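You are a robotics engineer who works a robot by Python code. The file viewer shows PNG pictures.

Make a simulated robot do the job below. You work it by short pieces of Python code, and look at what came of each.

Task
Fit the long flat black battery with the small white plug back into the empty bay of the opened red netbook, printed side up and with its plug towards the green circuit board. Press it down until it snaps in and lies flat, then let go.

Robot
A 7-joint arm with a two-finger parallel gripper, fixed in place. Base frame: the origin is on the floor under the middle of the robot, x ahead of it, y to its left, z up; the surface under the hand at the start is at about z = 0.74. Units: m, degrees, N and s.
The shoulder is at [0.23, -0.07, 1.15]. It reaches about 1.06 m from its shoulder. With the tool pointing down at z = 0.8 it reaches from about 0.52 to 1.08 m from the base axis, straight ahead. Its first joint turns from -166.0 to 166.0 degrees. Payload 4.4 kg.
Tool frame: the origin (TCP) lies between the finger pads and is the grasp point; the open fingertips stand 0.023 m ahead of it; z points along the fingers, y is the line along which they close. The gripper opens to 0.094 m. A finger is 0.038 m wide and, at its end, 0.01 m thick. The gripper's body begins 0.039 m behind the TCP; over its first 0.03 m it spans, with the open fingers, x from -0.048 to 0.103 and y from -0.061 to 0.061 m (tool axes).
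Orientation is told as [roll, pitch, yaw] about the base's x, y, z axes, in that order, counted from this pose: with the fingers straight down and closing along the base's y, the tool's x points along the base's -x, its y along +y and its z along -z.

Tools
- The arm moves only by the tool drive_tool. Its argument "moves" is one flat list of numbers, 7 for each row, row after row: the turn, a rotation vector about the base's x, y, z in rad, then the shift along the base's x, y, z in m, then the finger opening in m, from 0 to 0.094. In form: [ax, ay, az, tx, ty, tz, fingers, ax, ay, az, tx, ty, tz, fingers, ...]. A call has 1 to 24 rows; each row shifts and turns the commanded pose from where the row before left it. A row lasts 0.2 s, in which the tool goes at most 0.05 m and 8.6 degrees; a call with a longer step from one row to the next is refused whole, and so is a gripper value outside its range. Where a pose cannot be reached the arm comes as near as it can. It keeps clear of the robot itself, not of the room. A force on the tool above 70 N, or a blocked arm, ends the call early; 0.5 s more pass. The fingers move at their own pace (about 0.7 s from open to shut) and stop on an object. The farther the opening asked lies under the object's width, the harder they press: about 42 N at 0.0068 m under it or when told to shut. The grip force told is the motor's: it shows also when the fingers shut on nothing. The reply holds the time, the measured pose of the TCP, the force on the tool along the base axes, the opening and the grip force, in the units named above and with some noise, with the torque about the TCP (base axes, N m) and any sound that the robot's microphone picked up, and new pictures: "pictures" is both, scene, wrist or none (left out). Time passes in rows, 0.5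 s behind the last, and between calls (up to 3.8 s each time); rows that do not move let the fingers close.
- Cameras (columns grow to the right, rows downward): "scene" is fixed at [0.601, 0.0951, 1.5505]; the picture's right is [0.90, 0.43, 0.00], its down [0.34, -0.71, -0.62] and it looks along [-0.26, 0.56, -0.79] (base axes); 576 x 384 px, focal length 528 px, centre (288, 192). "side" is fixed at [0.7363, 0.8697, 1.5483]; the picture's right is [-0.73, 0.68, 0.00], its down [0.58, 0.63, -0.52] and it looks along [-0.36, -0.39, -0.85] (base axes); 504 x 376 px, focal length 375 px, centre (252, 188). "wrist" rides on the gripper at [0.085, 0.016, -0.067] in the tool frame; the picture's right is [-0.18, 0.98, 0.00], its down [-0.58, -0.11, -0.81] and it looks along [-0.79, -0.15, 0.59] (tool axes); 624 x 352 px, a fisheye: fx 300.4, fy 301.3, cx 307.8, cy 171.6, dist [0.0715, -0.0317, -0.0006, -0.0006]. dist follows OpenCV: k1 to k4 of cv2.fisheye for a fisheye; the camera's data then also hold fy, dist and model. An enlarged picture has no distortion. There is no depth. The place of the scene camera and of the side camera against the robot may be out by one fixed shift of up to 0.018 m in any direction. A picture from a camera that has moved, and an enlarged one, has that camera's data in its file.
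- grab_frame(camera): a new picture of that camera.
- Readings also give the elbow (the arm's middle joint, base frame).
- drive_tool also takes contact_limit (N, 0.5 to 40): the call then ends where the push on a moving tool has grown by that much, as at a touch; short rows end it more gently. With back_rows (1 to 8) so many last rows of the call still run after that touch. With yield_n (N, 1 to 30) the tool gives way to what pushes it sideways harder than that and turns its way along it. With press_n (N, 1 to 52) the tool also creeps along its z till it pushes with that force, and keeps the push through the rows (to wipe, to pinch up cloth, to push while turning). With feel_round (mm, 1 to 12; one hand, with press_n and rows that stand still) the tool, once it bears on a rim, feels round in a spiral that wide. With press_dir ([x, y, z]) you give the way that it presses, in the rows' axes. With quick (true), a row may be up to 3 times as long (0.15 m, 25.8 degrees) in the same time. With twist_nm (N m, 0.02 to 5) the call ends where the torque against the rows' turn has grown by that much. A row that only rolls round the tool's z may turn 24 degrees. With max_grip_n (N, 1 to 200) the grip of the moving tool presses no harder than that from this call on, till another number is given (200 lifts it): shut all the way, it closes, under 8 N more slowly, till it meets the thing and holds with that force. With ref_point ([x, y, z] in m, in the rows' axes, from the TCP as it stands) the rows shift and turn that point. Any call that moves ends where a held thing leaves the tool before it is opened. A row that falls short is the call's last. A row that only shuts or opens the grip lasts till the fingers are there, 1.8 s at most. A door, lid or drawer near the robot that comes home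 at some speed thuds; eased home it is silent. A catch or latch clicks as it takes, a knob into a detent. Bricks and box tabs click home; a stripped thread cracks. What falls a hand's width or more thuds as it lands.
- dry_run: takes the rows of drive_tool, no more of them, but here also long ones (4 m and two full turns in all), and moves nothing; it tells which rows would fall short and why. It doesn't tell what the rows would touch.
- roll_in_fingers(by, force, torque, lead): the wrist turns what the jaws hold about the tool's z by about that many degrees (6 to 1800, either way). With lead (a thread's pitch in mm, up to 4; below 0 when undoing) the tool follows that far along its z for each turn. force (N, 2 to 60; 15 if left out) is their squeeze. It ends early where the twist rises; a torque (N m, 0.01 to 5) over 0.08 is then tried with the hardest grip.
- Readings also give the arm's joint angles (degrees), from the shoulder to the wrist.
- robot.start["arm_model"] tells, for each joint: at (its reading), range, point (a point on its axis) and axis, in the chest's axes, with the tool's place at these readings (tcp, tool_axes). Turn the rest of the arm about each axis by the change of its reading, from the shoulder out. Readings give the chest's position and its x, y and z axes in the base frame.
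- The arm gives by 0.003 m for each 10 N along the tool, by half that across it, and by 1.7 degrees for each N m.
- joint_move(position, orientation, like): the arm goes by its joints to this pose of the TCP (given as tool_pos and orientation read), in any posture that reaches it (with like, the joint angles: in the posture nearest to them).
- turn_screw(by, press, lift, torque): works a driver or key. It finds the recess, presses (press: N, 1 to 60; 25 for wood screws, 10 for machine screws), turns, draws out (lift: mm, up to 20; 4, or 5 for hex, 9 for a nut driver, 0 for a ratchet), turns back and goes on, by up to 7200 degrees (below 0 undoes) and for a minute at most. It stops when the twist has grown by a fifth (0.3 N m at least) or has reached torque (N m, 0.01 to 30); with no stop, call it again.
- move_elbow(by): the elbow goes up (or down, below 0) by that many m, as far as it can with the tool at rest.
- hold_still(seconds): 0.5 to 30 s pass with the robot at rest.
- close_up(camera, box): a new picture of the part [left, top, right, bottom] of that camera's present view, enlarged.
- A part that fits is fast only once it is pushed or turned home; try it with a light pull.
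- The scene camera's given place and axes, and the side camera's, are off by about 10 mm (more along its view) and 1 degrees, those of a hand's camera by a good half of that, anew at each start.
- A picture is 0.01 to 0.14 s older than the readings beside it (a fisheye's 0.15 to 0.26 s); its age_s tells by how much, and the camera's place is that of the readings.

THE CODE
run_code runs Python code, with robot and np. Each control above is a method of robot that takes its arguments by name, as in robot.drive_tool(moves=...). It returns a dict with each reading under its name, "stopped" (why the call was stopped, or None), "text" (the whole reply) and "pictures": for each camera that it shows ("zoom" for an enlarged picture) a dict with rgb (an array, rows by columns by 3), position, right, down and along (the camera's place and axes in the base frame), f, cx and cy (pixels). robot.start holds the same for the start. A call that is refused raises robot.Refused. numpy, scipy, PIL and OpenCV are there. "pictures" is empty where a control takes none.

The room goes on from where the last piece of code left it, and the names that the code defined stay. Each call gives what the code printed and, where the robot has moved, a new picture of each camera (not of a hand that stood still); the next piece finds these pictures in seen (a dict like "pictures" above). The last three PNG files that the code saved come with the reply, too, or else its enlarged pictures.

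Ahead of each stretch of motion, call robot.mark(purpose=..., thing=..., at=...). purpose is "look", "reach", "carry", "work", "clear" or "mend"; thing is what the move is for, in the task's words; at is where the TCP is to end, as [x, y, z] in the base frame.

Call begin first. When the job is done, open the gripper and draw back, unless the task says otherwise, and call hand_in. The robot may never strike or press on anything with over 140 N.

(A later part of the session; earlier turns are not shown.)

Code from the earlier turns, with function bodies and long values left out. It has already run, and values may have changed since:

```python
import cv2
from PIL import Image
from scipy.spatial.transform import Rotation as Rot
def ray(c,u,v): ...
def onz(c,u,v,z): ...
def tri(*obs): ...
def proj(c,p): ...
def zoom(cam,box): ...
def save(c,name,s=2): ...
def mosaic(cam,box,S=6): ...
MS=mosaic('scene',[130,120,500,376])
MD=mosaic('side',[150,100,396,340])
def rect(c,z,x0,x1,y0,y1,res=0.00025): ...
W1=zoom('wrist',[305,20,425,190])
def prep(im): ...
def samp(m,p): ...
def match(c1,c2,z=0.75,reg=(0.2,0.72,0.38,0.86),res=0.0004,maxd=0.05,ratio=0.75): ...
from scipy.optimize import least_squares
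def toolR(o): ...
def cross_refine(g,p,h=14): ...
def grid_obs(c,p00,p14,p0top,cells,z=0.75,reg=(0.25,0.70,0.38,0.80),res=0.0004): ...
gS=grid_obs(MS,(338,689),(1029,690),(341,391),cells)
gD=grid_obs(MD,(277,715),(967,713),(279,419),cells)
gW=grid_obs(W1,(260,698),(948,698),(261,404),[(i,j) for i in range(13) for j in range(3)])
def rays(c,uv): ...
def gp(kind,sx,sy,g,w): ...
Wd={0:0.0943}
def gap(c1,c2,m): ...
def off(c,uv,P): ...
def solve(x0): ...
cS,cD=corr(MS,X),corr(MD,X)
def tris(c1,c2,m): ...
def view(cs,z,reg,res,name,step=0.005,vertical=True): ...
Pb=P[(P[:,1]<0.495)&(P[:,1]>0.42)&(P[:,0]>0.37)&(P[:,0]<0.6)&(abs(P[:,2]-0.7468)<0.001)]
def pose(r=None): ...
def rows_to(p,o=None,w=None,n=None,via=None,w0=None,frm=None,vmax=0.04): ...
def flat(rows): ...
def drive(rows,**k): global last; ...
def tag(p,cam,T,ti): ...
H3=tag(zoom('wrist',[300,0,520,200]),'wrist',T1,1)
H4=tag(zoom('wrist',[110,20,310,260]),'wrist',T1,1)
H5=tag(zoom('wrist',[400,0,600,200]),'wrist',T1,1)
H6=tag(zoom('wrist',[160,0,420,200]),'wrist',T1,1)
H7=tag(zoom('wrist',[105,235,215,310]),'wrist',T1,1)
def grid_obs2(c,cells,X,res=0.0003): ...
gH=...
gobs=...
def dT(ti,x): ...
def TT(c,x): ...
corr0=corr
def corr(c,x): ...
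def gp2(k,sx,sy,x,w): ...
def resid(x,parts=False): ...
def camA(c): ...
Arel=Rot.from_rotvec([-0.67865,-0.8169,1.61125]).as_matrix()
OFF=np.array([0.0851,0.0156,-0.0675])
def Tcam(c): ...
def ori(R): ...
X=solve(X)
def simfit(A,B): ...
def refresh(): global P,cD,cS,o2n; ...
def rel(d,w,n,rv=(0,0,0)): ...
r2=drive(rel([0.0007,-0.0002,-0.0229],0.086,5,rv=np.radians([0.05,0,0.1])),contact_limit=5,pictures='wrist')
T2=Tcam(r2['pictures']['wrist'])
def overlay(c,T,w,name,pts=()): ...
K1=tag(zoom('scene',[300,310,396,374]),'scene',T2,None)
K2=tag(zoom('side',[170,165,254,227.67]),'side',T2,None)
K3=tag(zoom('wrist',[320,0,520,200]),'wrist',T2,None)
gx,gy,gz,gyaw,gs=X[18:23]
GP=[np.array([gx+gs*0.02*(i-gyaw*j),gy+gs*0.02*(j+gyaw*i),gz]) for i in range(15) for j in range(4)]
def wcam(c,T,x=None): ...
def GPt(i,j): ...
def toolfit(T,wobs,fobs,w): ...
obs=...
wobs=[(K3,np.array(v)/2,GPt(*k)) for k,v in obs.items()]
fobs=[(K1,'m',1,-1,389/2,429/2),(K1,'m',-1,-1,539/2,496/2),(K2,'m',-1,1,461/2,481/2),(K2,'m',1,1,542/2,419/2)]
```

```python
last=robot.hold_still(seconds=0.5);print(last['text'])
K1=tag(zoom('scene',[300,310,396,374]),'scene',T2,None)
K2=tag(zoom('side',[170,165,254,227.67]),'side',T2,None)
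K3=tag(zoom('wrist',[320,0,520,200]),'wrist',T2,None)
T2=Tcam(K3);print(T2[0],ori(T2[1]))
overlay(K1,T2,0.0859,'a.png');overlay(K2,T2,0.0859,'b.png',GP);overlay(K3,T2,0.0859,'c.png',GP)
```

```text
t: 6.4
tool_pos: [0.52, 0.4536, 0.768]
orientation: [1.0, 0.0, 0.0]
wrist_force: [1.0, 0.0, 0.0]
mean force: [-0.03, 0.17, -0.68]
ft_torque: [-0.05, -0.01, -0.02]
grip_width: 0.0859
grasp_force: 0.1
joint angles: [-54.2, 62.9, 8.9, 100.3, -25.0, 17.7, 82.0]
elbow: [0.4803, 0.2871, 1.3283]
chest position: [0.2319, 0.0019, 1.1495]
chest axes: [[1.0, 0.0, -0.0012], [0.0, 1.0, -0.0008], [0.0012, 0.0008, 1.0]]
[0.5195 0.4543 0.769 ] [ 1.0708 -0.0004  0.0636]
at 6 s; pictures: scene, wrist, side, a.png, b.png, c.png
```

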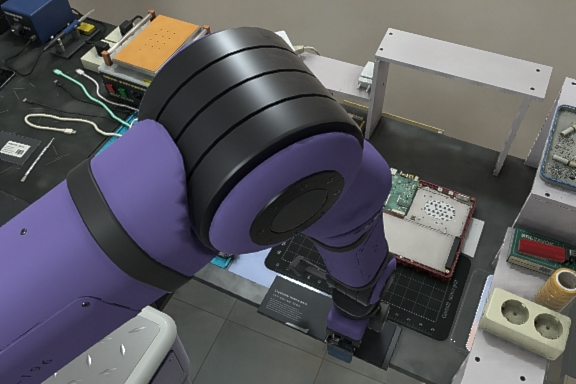

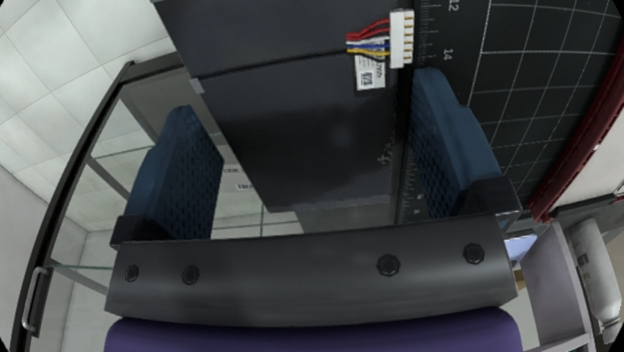

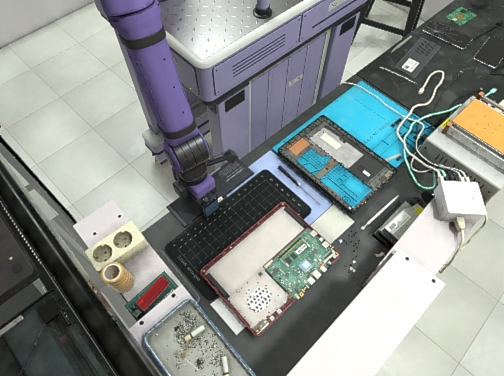

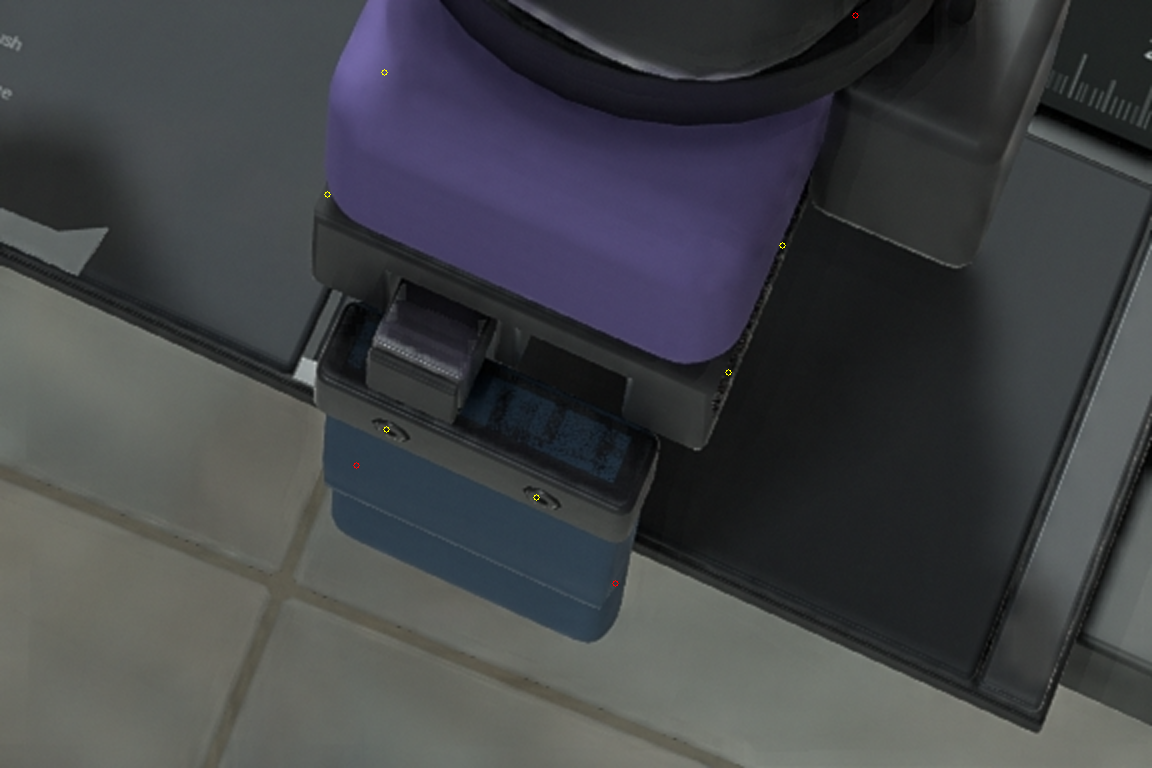

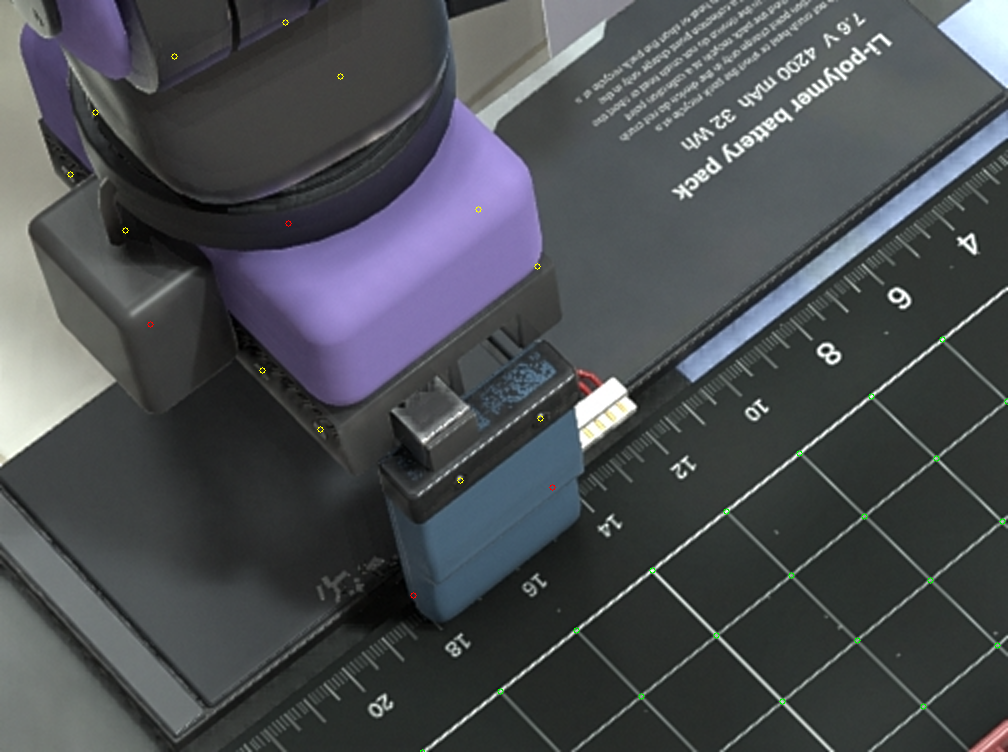

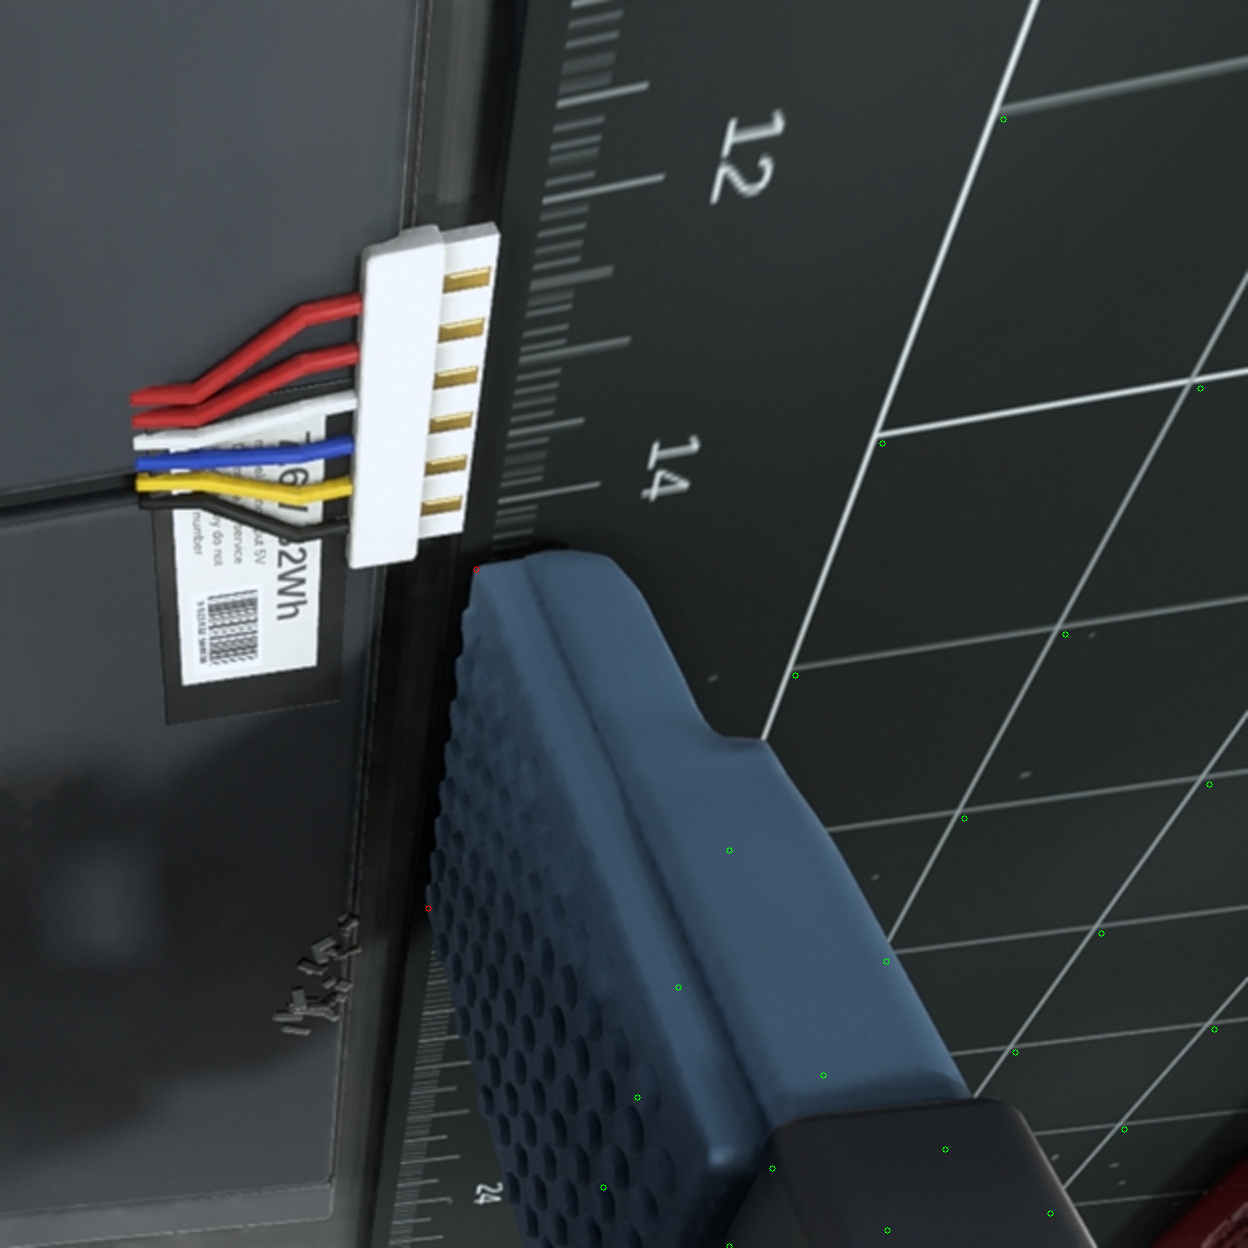

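```python
for p in (K1,K2,K3): p['T']=T2;p['ti']=2
Wd[2]=0.0859;Wd[3]=0.0859
for p in (H3,H4,H5,H6,H7): p['ti']=3
obs={(6,0):(997,113),(7,0):(876,436),(8,0):(792,668),(7,1):(1191,381),(8,1):(1060,627),(9,1):(960,811),(9,2):(1203,777),(10,2):(1096,927),(11,2):(1009,1046),(11,3):(1209,1022)}
gK=np.array([[i*0.02,j*0.02,u/2,v/2] for (i,j),(u,v) in obs.items()])
grids=[(MS,gS),(MD,gD),(W1,gW),(H5,gH),(K3,gK)]
gobs+=[(K1,'m',1,-1,391/2,430/2),(K1,'m',-1,-1,541/2,497.5/2),(K2,'m',-1,1,460/2,481/2),(K2,'m',1,1,541/2,419/2)]
NP=4;PS={0:(0.001,0.002),1:(0.0004,0.001),2:(0.0001,0.001),3:(0.001,0.002)}
X=solve(np.r_[X,np.zeros(12)]);print(X[33:].reshape(-1,6))
refresh()
print('grip pt',o2n([0.521,0.4562,0.7468]),'mat',o2n([0.521,0.505,0.7428]),'plug right',o2n([0.4975,0.493,0.75]))
print('bay centre',o2n([0.5072,0.6533,0.754]),'rim',o2n([0.547,0.61,0.758]))
p,R=TT(K3,X);print('tool',p,ori(R),'tip mid',p+R@[0,0,0.023])
```

```text
[[ 0.0045 -0.0087  0.0017 -0.0009 -0.0297  0.0039]
 [ 0.0057 -0.0014 -0.0113 -0.0107  0.004  -0.0019]
 [ 0.0005 -0.0003  0.0004  0.0013  0.0056  0.0023]]
[0.3579 0.5256 0.7444 0.0014 0.9984] [ 0.0216  0.0394  0.0264 -0.0485  0.01    0.0151 -0.0332  0.0183  0.0008
  0.0227 -0.0001  0.0003  0.0004 -0.0001 -0.0001  0.0001 -0.0004 -0.0001
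 -0.     -0.     -0.0001 -0.0002  0.      0.      0.     -0.     -0.0001
  0.0002  0.0001  0.     -0.0012  0.0006  0.0007  0.    ]
prior 0.2294519139454006 22
pose 0.09043009782980978 24
pairs 0.2319693631893822 709
grid 0.15076793102969438 384
grip 0.235668138532375 64
[[-0.4, -0.2], [-0.1, 0.3], [0.2, -0.1], [-0.2, 0.6], [0.8, -0.5], [0.5, 0.3], [0.2, 0.5], [0.4, 0.1], [-0.1, -0.4], [-0.3, -0.2], [-0.0, 0.0], [0.0, -0.4], [0.0, -0.4], [-0.4, 0.2], [-0.1, 0.2], [-0.1, 0.1], [-0.1, 0.2], [0.2, 0.4], [0.3, 0.1], [0.4, 0.2], [1.1, -0.2], [0.8, 0.3], [-1.2, 0.1], [-0.5, -0.2], [-0.1, -0.2], [-0.1, -0.5], [0.0, 0.3], [-0.1, 0.5], [-0.8, -0.1], [-0.5, 0.1], [-0.3, -0.1], [-0.5, -0.1]]
[0.0004 0.0003 0.0005 0.0016 0.0019]
[[-0.0001  0.0003  0.0004 -0.0001 -0.0001  0.0001]
 [-0.0004 -0.0001 -0.     -0.     -0.0001 -0.0002]
 [ 0.      0.      0.     -0.     -0.0001  0.0002]
 [ 0.0001  0.     -0.0012  0.0006  0.0007  0.    ]]
[-0.0159 -0.0036 -0.0447] 0.9991524137634077 2.6192641792155413e-06
grip pt [0.5203 0.4546 0.7485] mat [0.5203 0.5034 0.7445] plug right [0.4968 0.4914 0.7517]
bay centre [0.5066 0.6516 0.7556] rim [0.5464 0.6083 0.7596]
tool [0.5195 0.4543 0.769 ] [ 1.0688 -0.004   0.0744] tip mid [0.5195 0.4547 0.746 ]
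at 6 s; pictures: none, as the robot has not moved
```

```python
r3=drive([[0,0,0,0.0003,0,-0.0007,0.082],[0,0,0,0,0,0,0.0],[0,0,0,0,0,0,0.0],[0,0,0,0,0,0,0.0]],max_grip_n=30)
```

```text
t: 7.6
tool_pos: [0.5198, 0.4535, 0.7677]
orientation: [1.0, -0.1, 0.0]
wrist_force: [0.3, 0.0, 1.6]
mean force: [-0.3, -0.51, 0.19]
ft_torque: [-0.01, -0.01, 0.1]
grip_width: 0.0747
grasp_force: 28.2
joint angles: [-54.4, 62.9, 8.7, 100.4, -25.0, 17.5, 82.1]
elbow: [0.4785, 0.2871, 1.328]
joints allow a turn about the tool's z of: [170.0, -290.0]
chest position: [0.2319, 0.0019, 1.1495]
chest axes: [[1.0, 0.0, -0.0012], [0.0, 1.0, -0.0008], [0.0012, 0.0008, 1.0]]
at 8 s; pictures: scene, wrist, side
```

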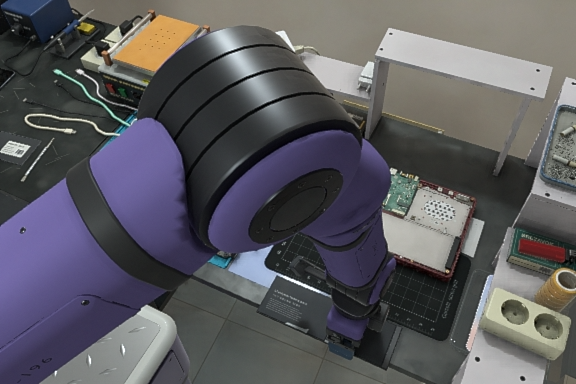

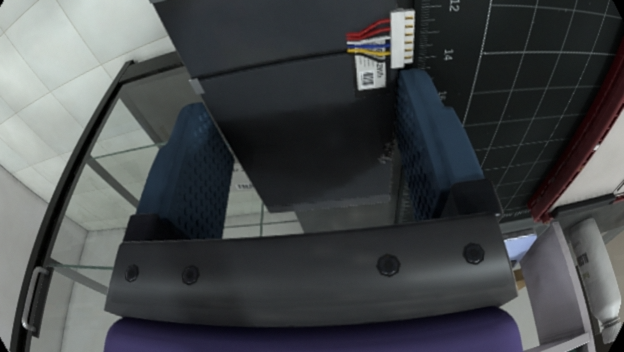

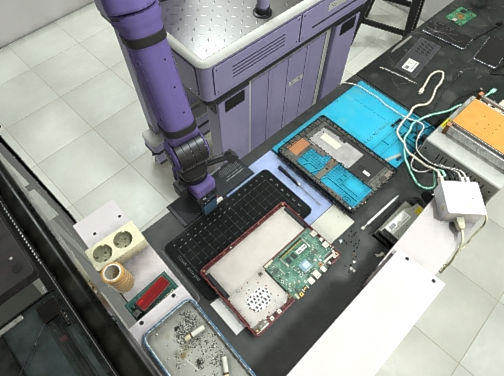

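```python
L0=zoom('wrist',[160,0,440,230])
robot.mark(purpose='carry',thing='long flat black battery',at=[0.546,0.651,0.783])
r4=drive(rel([0,0.001,0.014],0.0,4))
L1=zoom('wrist',[160,0,440,230])
Image.fromarray(np.concatenate([L0['rgb'],L1['rgb']],1)).save('a.png')
```

```text
t: 8.7
tool_pos: [0.5212, 0.456, 0.7806]
orientation: [1.0, -0.3, 0.1]
wrist_force: [0.0, -0.2, -2.7]
ft_torque: [0.02, -0.09, -0.04]
grip_width: 0.0747
grasp_force: 28.3
joint angles: [-54.2, 61.5, 9.0, 100.9, -24.7, 18.4, 81.9]
elbow: [0.4761, 0.2825, 1.338]
joints allow a turn about the tool's z of: [170.0, -290.0]
chest position: [0.2319, 0.0019, 1.1495]
chest axes: [[1.0, 0.0, -0.0012], [0.0, 1.0, -0.0008], [0.0012, 0.0008, 1.0]]
at 9 s; pictures: scene, wrist, side, a.png
```

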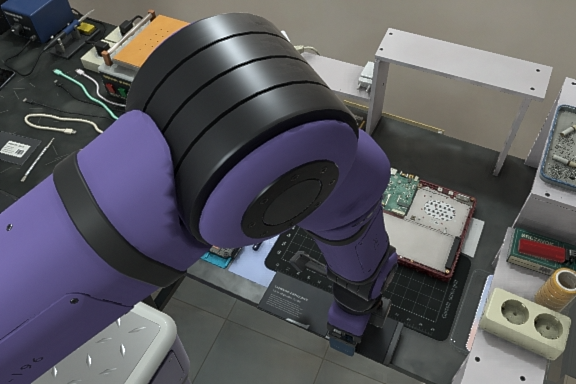

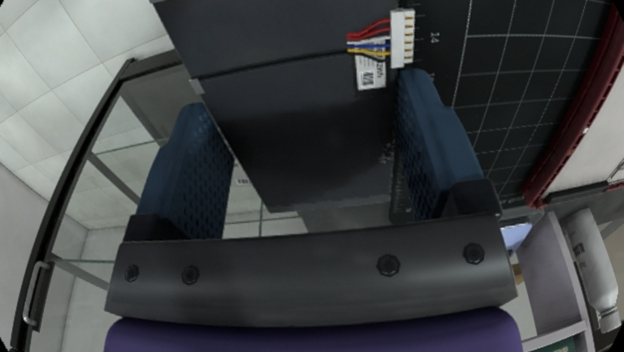

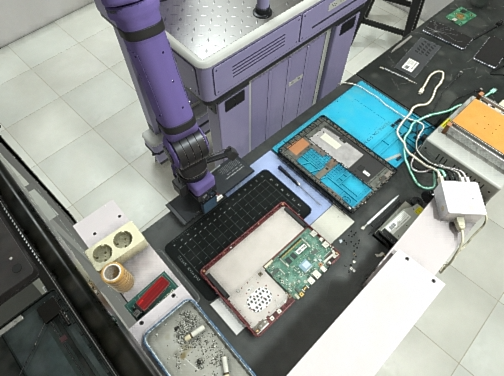

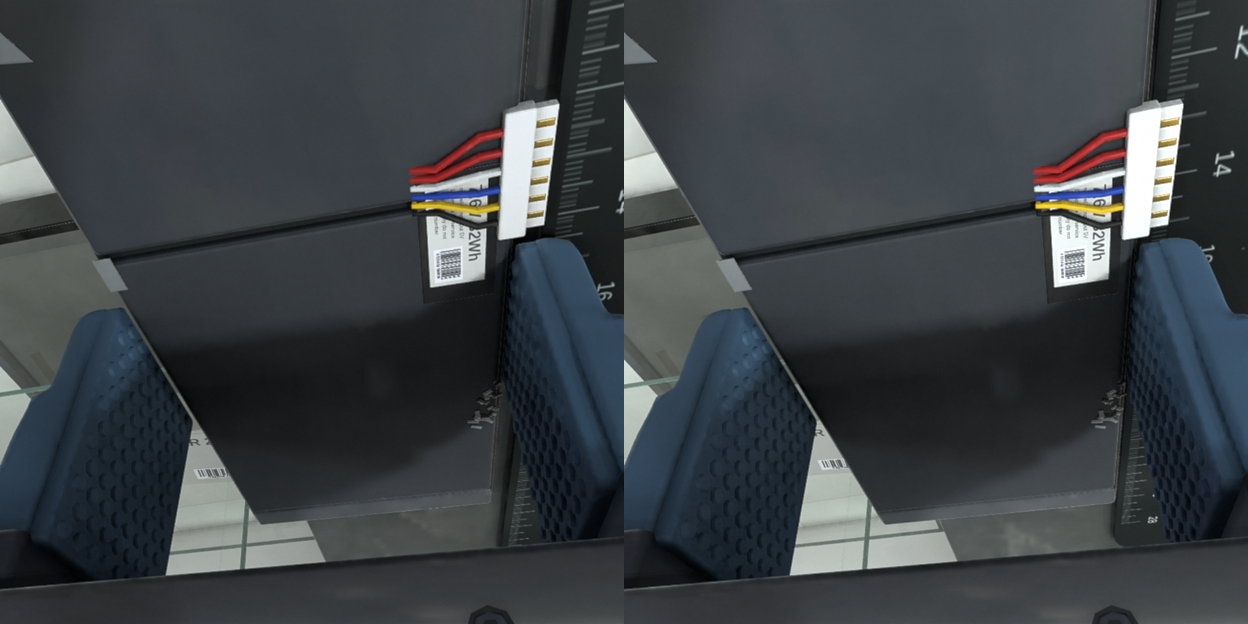

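```python
T4=Tcam(L1);print(T4[0],ori(T4[1]))
rows=rows_to([0.5461,0.6516,0.795],[0,0,0.05],0.0,n=12,via=[[0.523,0.47,0.815],[0.546,0.64,0.815]],frm=(T4[0],ori(T4[1])))
rows+= [[0,0,0,0,0,0,0.0]]*2
r5=drive(rows)
T5=Tcam(r5['pictures']['wrist'] if 'wrist' in r5['pictures'] else zoom('wrist',[160,0,440,230]));print(T5[0],ori(T5[1]))
```

```text
[0.5214 0.4563 0.7814] [ 1.0067 -0.2822 -0.0052]
t: 11.6
tool_pos: [0.5462, 0.6517, 0.7944]
orientation: [0.2, -0.1, 0.3]
wrist_force: [-0.7, 0.1, -1.5]
mean force: [-0.07, 0.49, -1.96]
ft_torque: [0.01, -0.12, 0.02]
grip_width: 0.0747
grasp_force: 26.8
joint angles: [-59.1, 75.6, 15.3, 59.8, -20.6, 46.7, 77.1]
elbow: [0.4574, 0.3331, 1.2267]
joints allow a turn about the tool's z of: [130.0, -270.0]
chest position: [0.2319, 0.0022, 1.1495]
chest axes: [[1.0, 0.0, -0.0012], [0.0, 1.0, -0.0011], [0.0012, 0.0011, 1.0]]
[0.5467 0.6517 0.7948] [ 0.1343 -0.0033  0.3703]
at 12 s; pictures: scene, wrist, side, 078_zoom.png
```

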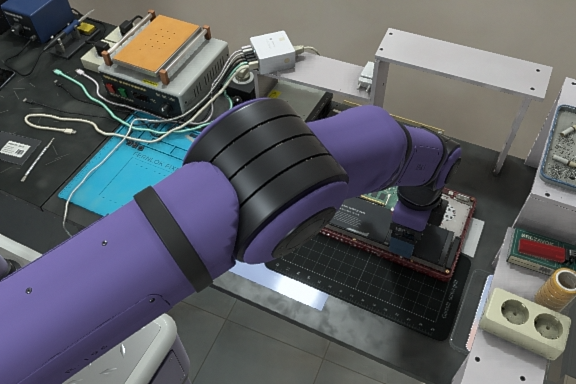

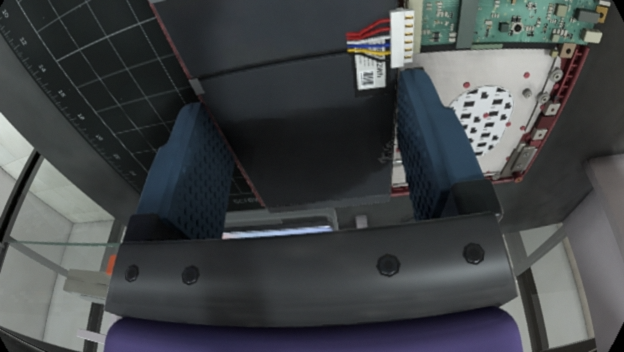

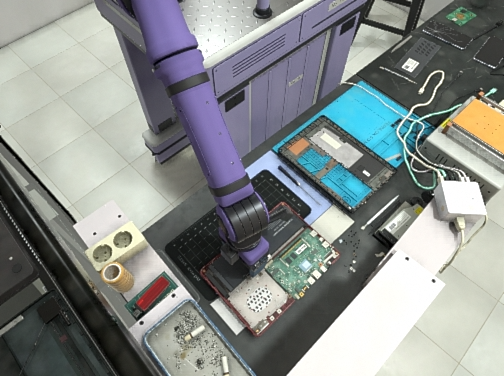

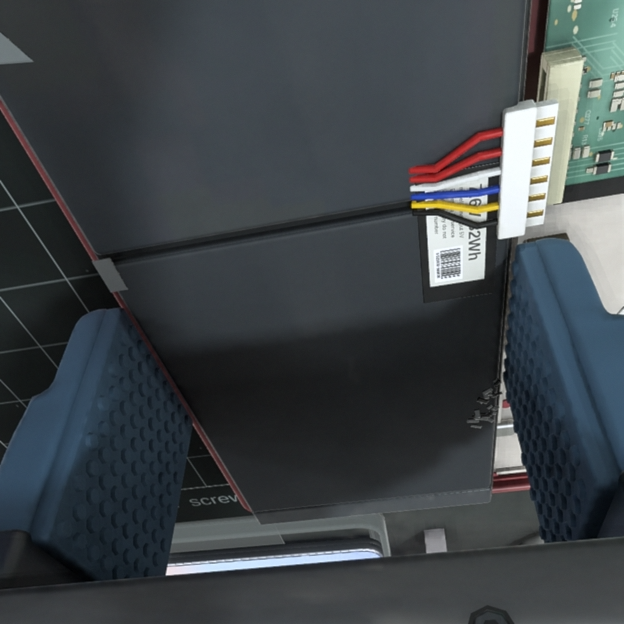

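```python
NS=mosaic('scene',[300,170,488,294]);NS['cam']='scene'
ND=mosaic('side',[190,190,354,312]);ND['cam']='side'
nS,nD=corr0(NS,X),corr0(ND,X)
zb=0.7948-0.023+0.0030
view([nS,nD],zb,(0.37,0.645,0.595,0.715),0.00022,'a.png')
```

```text
at 12 s; pictures: a.png
```

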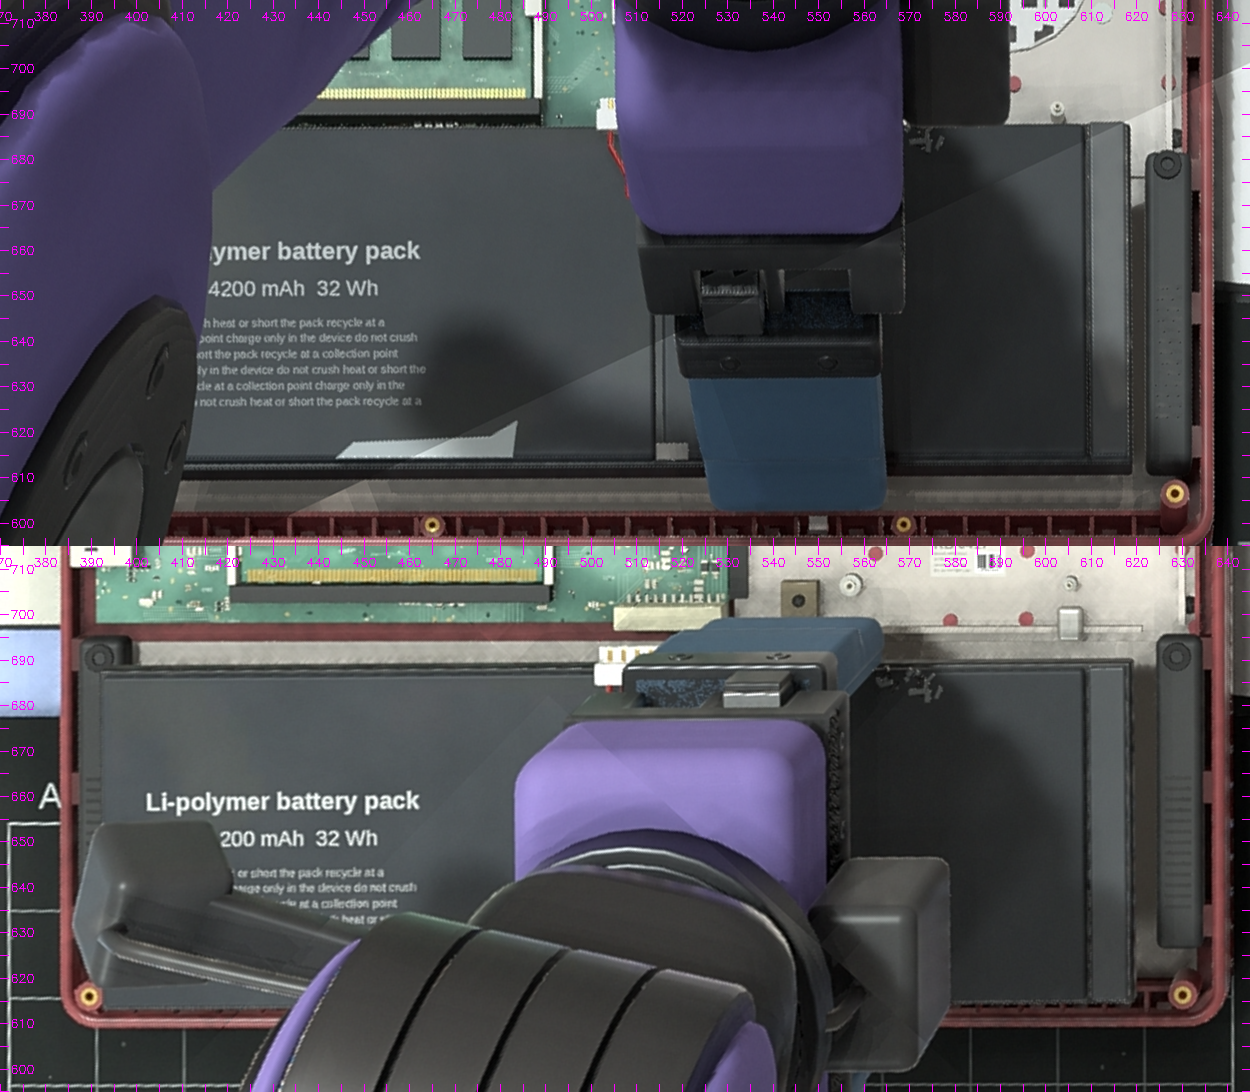

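```python
def projN(c,Pw):
    Q=Pw-np.array(c['position']);x,y,w=Q@c['right'],Q@c['down'],Q@c['along']
    return c['cx']+c['f']*x/w,c['cy']+c['f']*y/w
def rectB(c,B,reg,res=0.0002):
    xs=np.arange(reg[0],reg[1],res);ys=np.arange(reg[3],reg[2],-res);Xg,Yg=np.meshgrid(xs,ys)
    u,v=projN(c,B[0]+np.stack([Xg,Yg,0*Xg],-1)@B[1].T)
    return cv2.remap(c['rgb'],(u-.5).astype(np.float32),(v-.5).astype(np.float32),cv2.INTER_CUBIC)
Pn=o2n(Pb);c0=o2n([0.4808,0.4561,0.7468])
co=np.linalg.lstsq(np.c_[Pn[:,0]-c0[0],Pn[:,1]-c0[1],np.ones(len(Pn))],Pn[:,2],rcond=None)[0]
B0=(np.array([c0[0],c0[1],co[2]]),Rot.from_euler('xyz',[co[1],-co[0],np.radians(0.085)]).as_matrix())
patches=[(-0.096,0.009,0.007,0.005),(-0.078,0.005,0.008,0.008),(-0.060,0.005,0.008,0.008),(-0.048,0.008,0.006,0.005),(-0.075,-0.016,0.008,0.008),(-0.052,-0.016,0.008,0.008),
 (-0.056,-0.034,0.005,0.003),(-0.026,-0.032,0.005,0.004),(0.012,-0.035,0.005,0.003),(0.067,0.033,0.005,0.003),(0.108,0.033,0.0052,0.0042),(0.108,-0.033,0.0052,0.0042),(0.02,0.028,0.008,0.005)]
def batfit(news,B,verbose=True,thr=0.8,sr=0.004):
    res=0.0001
    for it in range(2):
        ob=[]
        for name,cn,cr in news:
            for (x,y,hx,hy) in patches:
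                t=cv2.cvtColor(rectB(cr,B0,(x-hx,x+hx,y-hy,y+hy),res),cv2.COLOR_RGB2GRAY)
                s_=cv2.cvtColor(rectB(cn,B,(x-hx-sr,x+hx+sr,y-hy-sr,y+hy+sr),res),cv2.COLOR_RGB2GRAY)
                t=cv2.GaussianBlur(t,(0,0),1.5);s_=cv2.GaussianBlur(s_,(0,0),1.5)
                m=cv2.matchTemplate(s_,t,cv2.TM_CCOEFF_NORMED);_,mx,_,(i,j)=cv2.minMaxLoc(m)
                if mx>thr and 0<i<m.shape[1]-1 and 0<j<m.shape[0]-1:
                    di=0.5*(m[j,i-1]-m[j,i+1])/(m[j,i-1]-2*mx+m[j,i+1]);dj=0.5*(m[j-1,i]-m[j+1,i])/(m[j-1,i]-2*mx+m[j+1,i])
                    q=np.array([x-sr+(i+di)*res,y+sr-(j+dj)*res,0]);ob.append((name,cn,np.array([x,y,0]),proj(cn,B[0]+B[1]@q),mx))
        def f(q):
            R=Rot.from_rotvec(q[3:]).as_matrix()@B[1]
            return np.concatenate([off(cn,uv,B[0]+q[:3]+R@pl)/0.0002 for _,cn,pl,uv,_ in ob])
        s=least_squares(f,np.zeros(6),x_scale=0.001,loss='cauchy');B=(B[0]+s.x[:3],Rot.from_rotvec(s.x[3:]).as_matrix()@B[1])
    if verbose:
        for o,r in zip(ob,s.fun.reshape(-1,2)): print(o[0],o[2][:2],round(o[4],2),r.round(1))
    print('battery',B[0].round(5).tolist(),Rot.from_matrix(B[1]).as_euler('xyz',degrees=True),'sd',np.sqrt(np.diag(np.linalg.inv(s.jac.T@s.jac)))*[1000,1000,1000,57,57,57])
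    return B
B5=batfit([('S',nS,cS),('D',nD,cD)],(np.array([0.5056,0.6505,zb]),np.eye(3)))
print('B0',B0[0],Rot.from_matrix(B0[1]).as_euler('xyz',degrees=True))
zf=o2n([0.5,0.65,0.757])[2]
view([cS,cD],zf,(0.378,0.418,0.605,0.70),0.0001,'a.png',vertical=False)
view([cS,cD],zf,(0.595,0.635,0.605,0.70),0.0001,'b.png',vertical=False)
```

```text
S [-0.078  0.005] 0.99 [-0.2 -0.1]
S [-0.06   0.005] 0.99 [-0.2  0.2]
S [-0.048  0.008] 0.99 [-0.3  0.4]
S [-0.075 -0.016] 0.98 [-0.2 -0.6]
S [-0.052 -0.016] 0.93 [-0.2 -0.2]
S [-0.056 -0.034] 0.99 [ 0.6 -0.7]
S [-0.026 -0.032] 0.99 [-1.4  0.2]
S [ 0.012 -0.035] 0.96 [0.  0.5]
S [0.108 0.033] 0.9 [ 1.1 -3. ]
D [-0.096  0.009] 0.99 [ 0.1 -0.1]
D [-0.078  0.005] 0.99 [ 0.  -0.1]
D [-0.06   0.005] 0.99 [-0.1  0.1]
D [-0.048  0.008] 0.99 [-0.1  0.2]
D [0.067 0.033] 0.9 [-0.3  0.4]
battery [0.50552, 0.65075, 0.77539] [-0.4648  0.2761  0.3948] sd [0.0669 0.1031 0.2622 0.4785 0.2264 0.0761]
B0 [0.4801 0.4545 0.7484] [ 1.1147 -0.0637  0.085 ]
at 12 s; pictures: a.png, b.png
```

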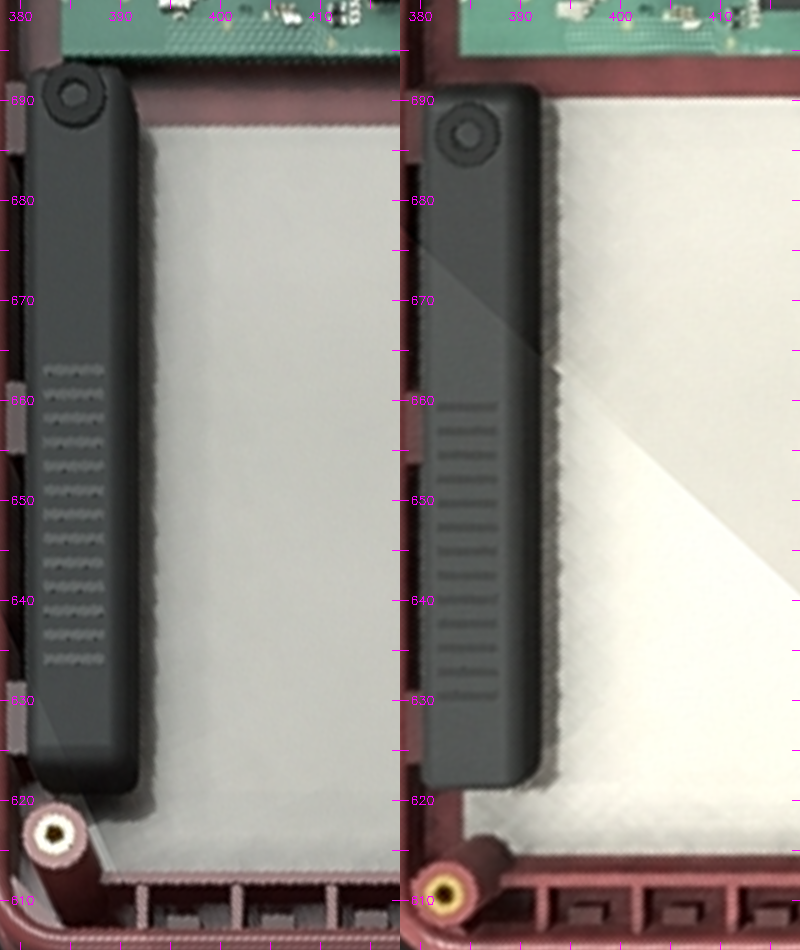

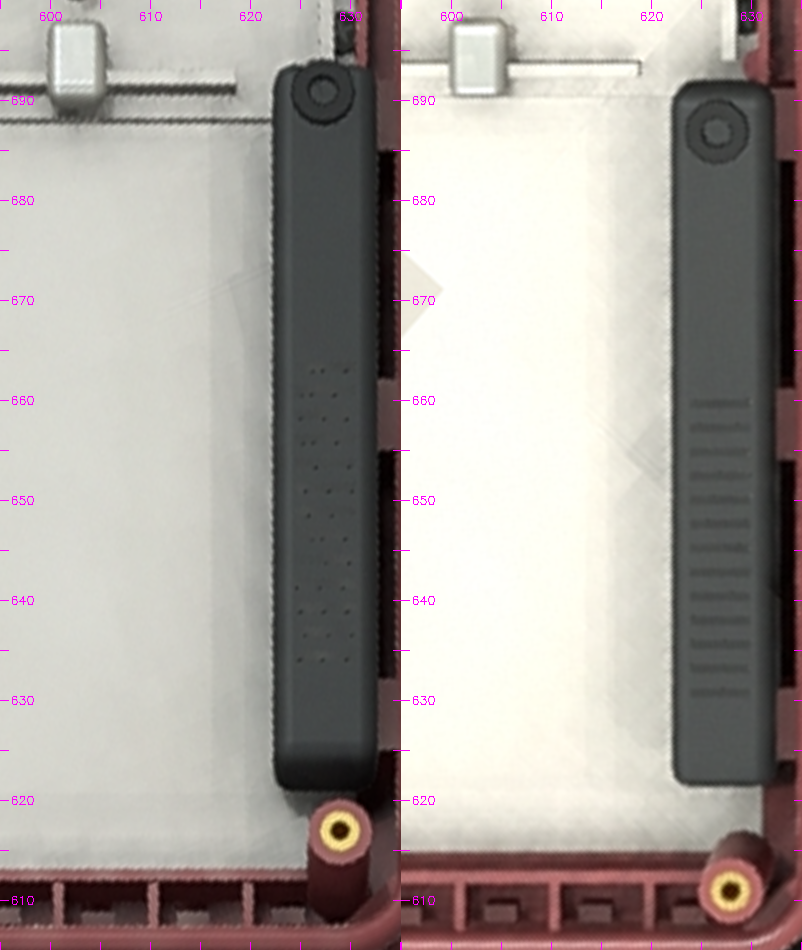

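```python
r6=drive(rel([0.0013,0.0006,-0.0085],0.0,4,rv=np.radians([-0.13,0,-0.30]))+[[0,0,0,0,0,0,0.0]]*3,contact_limit=4)
def look():
    global nS,nD,NS,ND
    NS=mosaic('scene',[300,170,488,294]);NS['cam']='scene'
    ND=mosaic('side',[190,190,354,312]);ND['cam']='side'
    nS,nD=corr0(NS,X),corr0(ND,X)
look()
L2=zoom('wrist',[160,0,440,230]);T6=Tcam(L2);print(T6[0],ori(T6[1]))
B6=batfit([('S',nS,cS),('D',nD,cD)],(np.array([0.5066,0.6514,0.7667]),np.eye(3)))
view([nS,nD],B6[0][2],(0.37,0.645,0.595,0.715),0.00022,'a.png');save(L2,'b.png')
```

```text
t: 13.2
tool_pos: [0.5468, 0.6528, 0.786]
orientation: [0.0, 0.1, 0.0]
wrist_force: [0.1, -0.2, -1.1]
mean force: [0.2, -0.29, -1.94]
ft_torque: [0.0, -0.05, 0.0]
grip_width: 0.0747
grasp_force: 27.7
joint angles: [-59.2, 76.6, 15.2, 58.8, -20.4, 46.8, 77.1]
elbow: [0.456, 0.3322, 1.2185]
joints allow a turn about the tool's z of: [130.0, -270.0]
chest position: [0.2319, 0.0022, 1.1495]
chest axes: [[1.0, 0.0, -0.0012], [0.0, 1.0, -0.0011], [0.0012, 0.0011, 1.0]]
[0.5476 0.6518 0.7883] [ 0.0297  0.1334 -0.0503]
S [-0.078  0.005] 0.98 [-0.  -0.2]
S [-0.06   0.005] 0.99 [-0.1  0.3]
S [-0.048  0.008] 0.99 [-0.2  0.7]
S [-0.075 -0.016] 0.98 [-0.1 -0.8]
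S [-0.052 -0.016] 0.93 [-0.2 -0.1]
S [-0.056 -0.034] 0.97 [ 0.9 -0.9]
S [-0.026 -0.032] 0.99 [-1.4  0.5]
S [ 0.012 -0.035] 0.96 [-0.2  1.2]
S [0.108 0.033] 0.92 [ 0.3 -0.4]
S [ 0.108 -0.033] 0.84 [-0.3 -0.4]
D [-0.096  0.009] 0.98 [ 0.1 -0.4]
D [-0.078  0.005] 0.97 [ 0.  -0.2]
D [-0.06   0.005] 0.99 [-0.1  0.2]
D [-0.048  0.008] 0.99 [-0.2  0.4]
D [0.067 0.033] 0.86 [-0.6  1.2]
battery [0.50582, 0.65171, 0.76696] [-0.6833  0.8858  0.0063] sd [0.0644 0.1358 0.2324 0.4069 0.1763 0.1003]
at 13 s; pictures: scene, wrist, side, a.png, b.png
```

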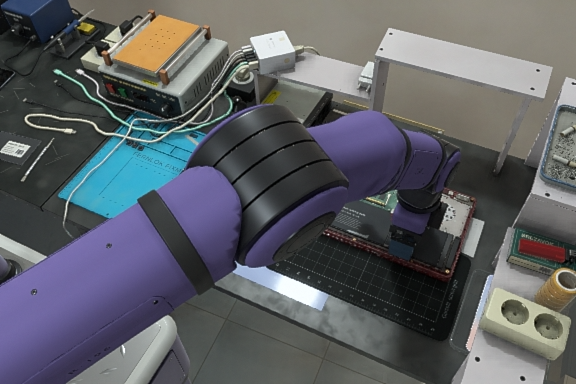

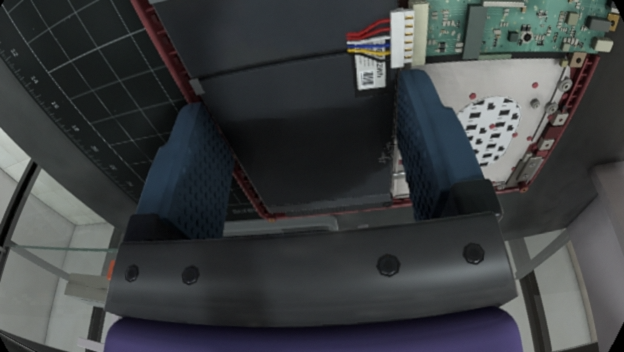

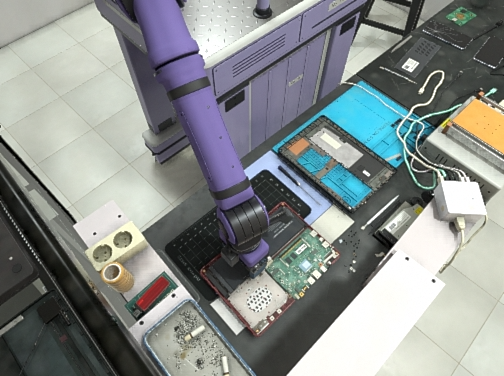

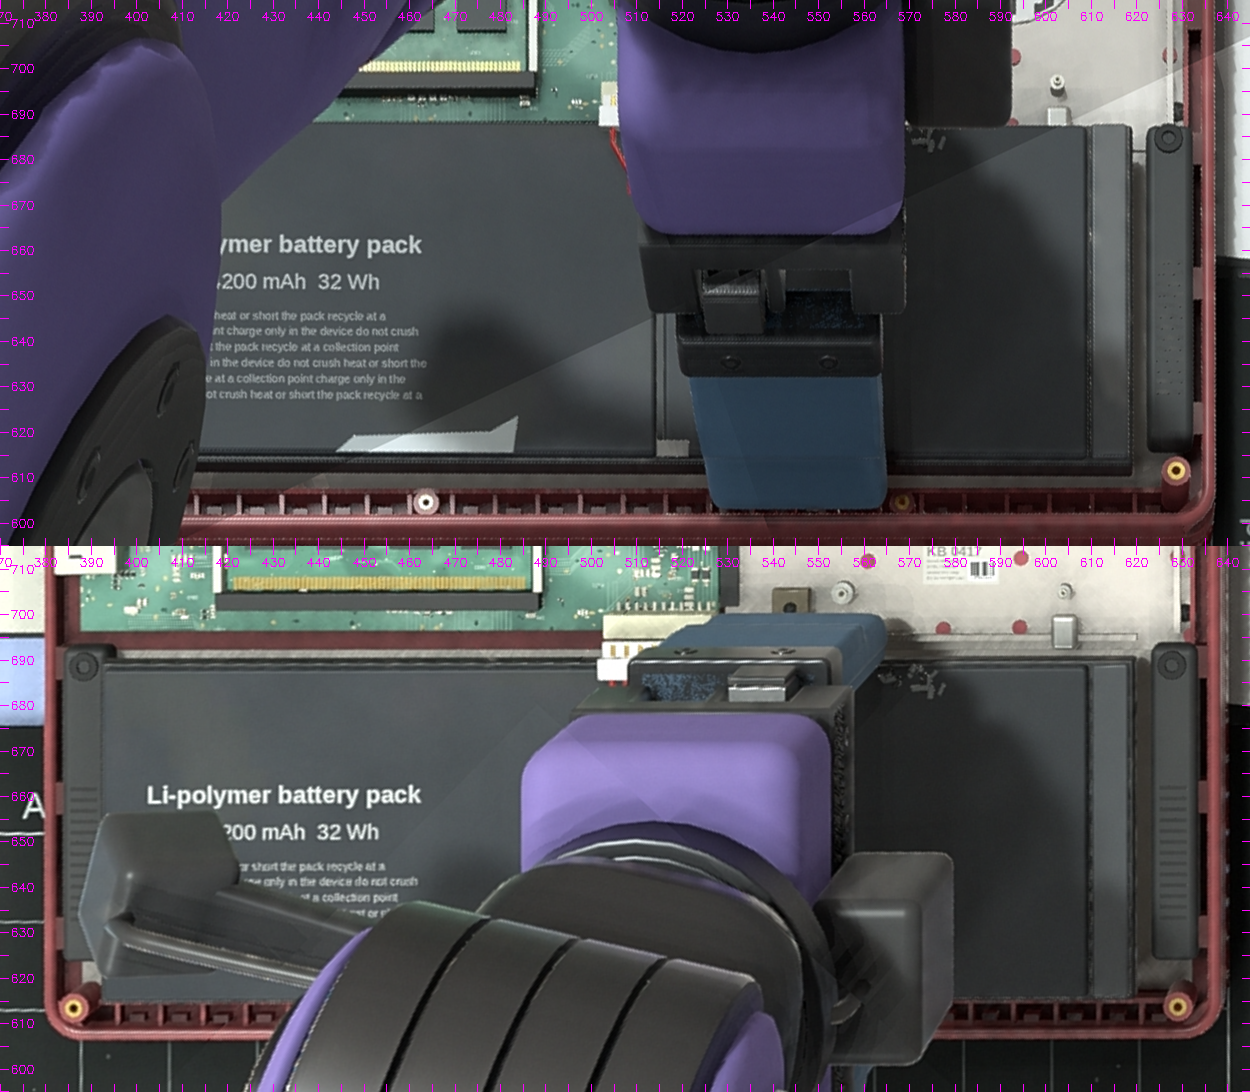

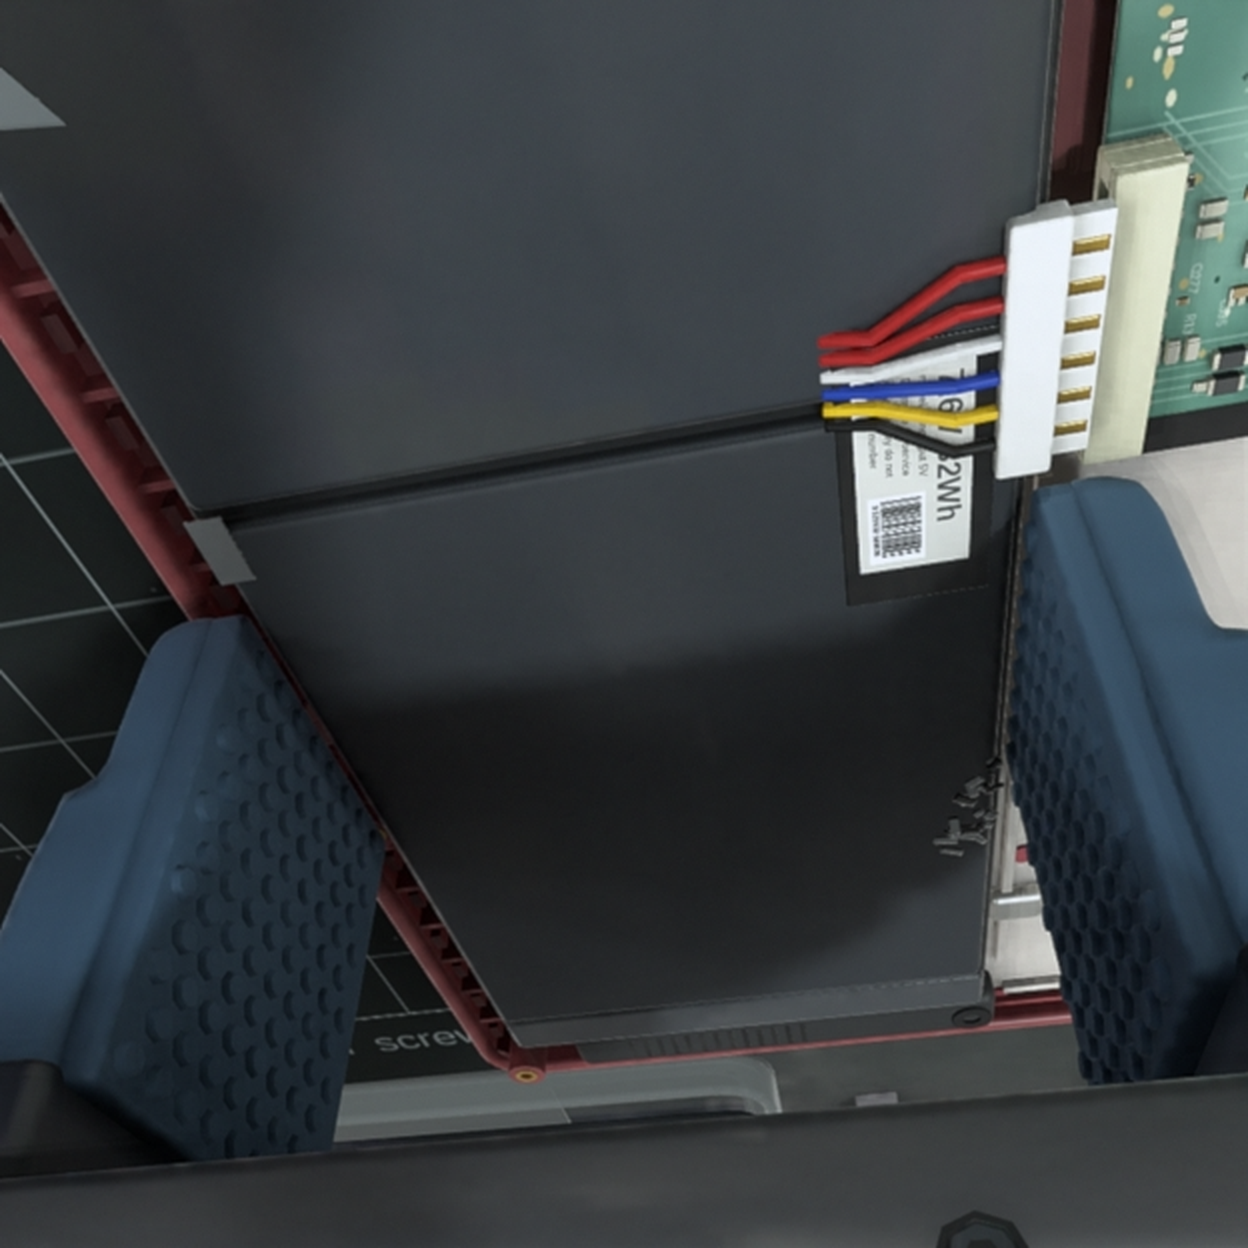

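```python
def edge_shift(cn,cr,B,reg,axis,res=0.00005,sr=0.002):
    r2=list(reg)
    if axis=='y': r2[2]-=sr;r2[3]+=sr
    else: r2[0]-=sr;r2[1]+=sr
    a=cv2.cvtColor(rectB(cr,B0,reg,res),cv2.COLOR_RGB2GRAY).astype(np.float32).mean(1 if axis=='y' else 0)
    b=cv2.cvtColor(rectB(cn,B,r2,res),cv2.COLOR_RGB2GRAY).astype(np.float32).mean(1 if axis=='y' else 0)
    m=cv2.matchTemplate(b[None],a[None],cv2.TM_CCOEFF_NORMED)[0];i=m.argmax();d=i*res-sr
    return round((-d if axis=='y' else d)*1000,2),round(float(m[i]),2)
Bg=(np.array([0.5058,0.6515,0.7668]),Rot.from_euler('xyz',[0,0,0.0],degrees=True).as_matrix())
ims=[]
for cn,cr in ((nS,cS),(nD,cD)):
    for c_,B_ in ((cr,B0),(cn,Bg)):
        ims.append(np.concatenate([rectB(c_,B_,(x-0.016,x+0.016,0.028,0.044),0.0001)[:160,:320] for x in (-0.105,-0.06,0.07,0.105)],1))
for cn,cr in ((nS,cS),(nD,cD)):
    for c_,B_ in ((cr,B0),(cn,Bg)):
        ims.append(np.concatenate([rectB(c_,B_,(x-0.016,x+0.016,-0.046,-0.030),0.0001)[:160,:320] for x in (-0.105,-0.06,0.07,0.105)],1))
im=np.concatenate(ims,0);im=(255*(im/255.)**0.6).astype(np.uint8);Image.fromarray(im).save('a.png')
for x in (-0.1,-0.08,-0.06,-0.04,-0.02,0.08,0.095):
    print(x,'S near',edge_shift(nS,cS,Bg,(x-.005,x+.005,-0.0395,-0.035),'y'),'D far',edge_shift(nD,cD,Bg,(x-.005,x+.005,0.035,0.0395),'y'))
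print('S right',edge_shift(nS,cS,Bg,(0.101,0.1128,-0.02,0.02),'x'),'D right',edge_shift(nD,cD,Bg,(0.101,0.1128,-0.02,0.02),'x'))
```

```text
-0.1 S near (np.float64(0.55), 0.52) D far (np.float64(-0.8), 0.88)
-0.08 S near (np.float64(0.55), 0.63) D far (np.float64(-0.75), 0.88)
-0.06 S near (np.float64(0.85), 0.94) D far (np.float64(-0.7), 0.86)
-0.04 S near (np.float64(0.8), 0.98) D far (np.float64(-0.65), 0.84)
-0.02 S near (np.float64(0.4), 0.68) D far (np.float64(-0.55), 0.85)
0.08 S near (np.float64(-0.15), 0.6) D far (np.float64(-0.35), 0.61)
0.095 S near (np.float64(-0.2), 0.68) D far (np.float64(-0.3), 0.78)
S right (np.float64(0.0), 0.96) D right (np.float64(0.05), 0.98)
at 13 s; pictures: a.png
```

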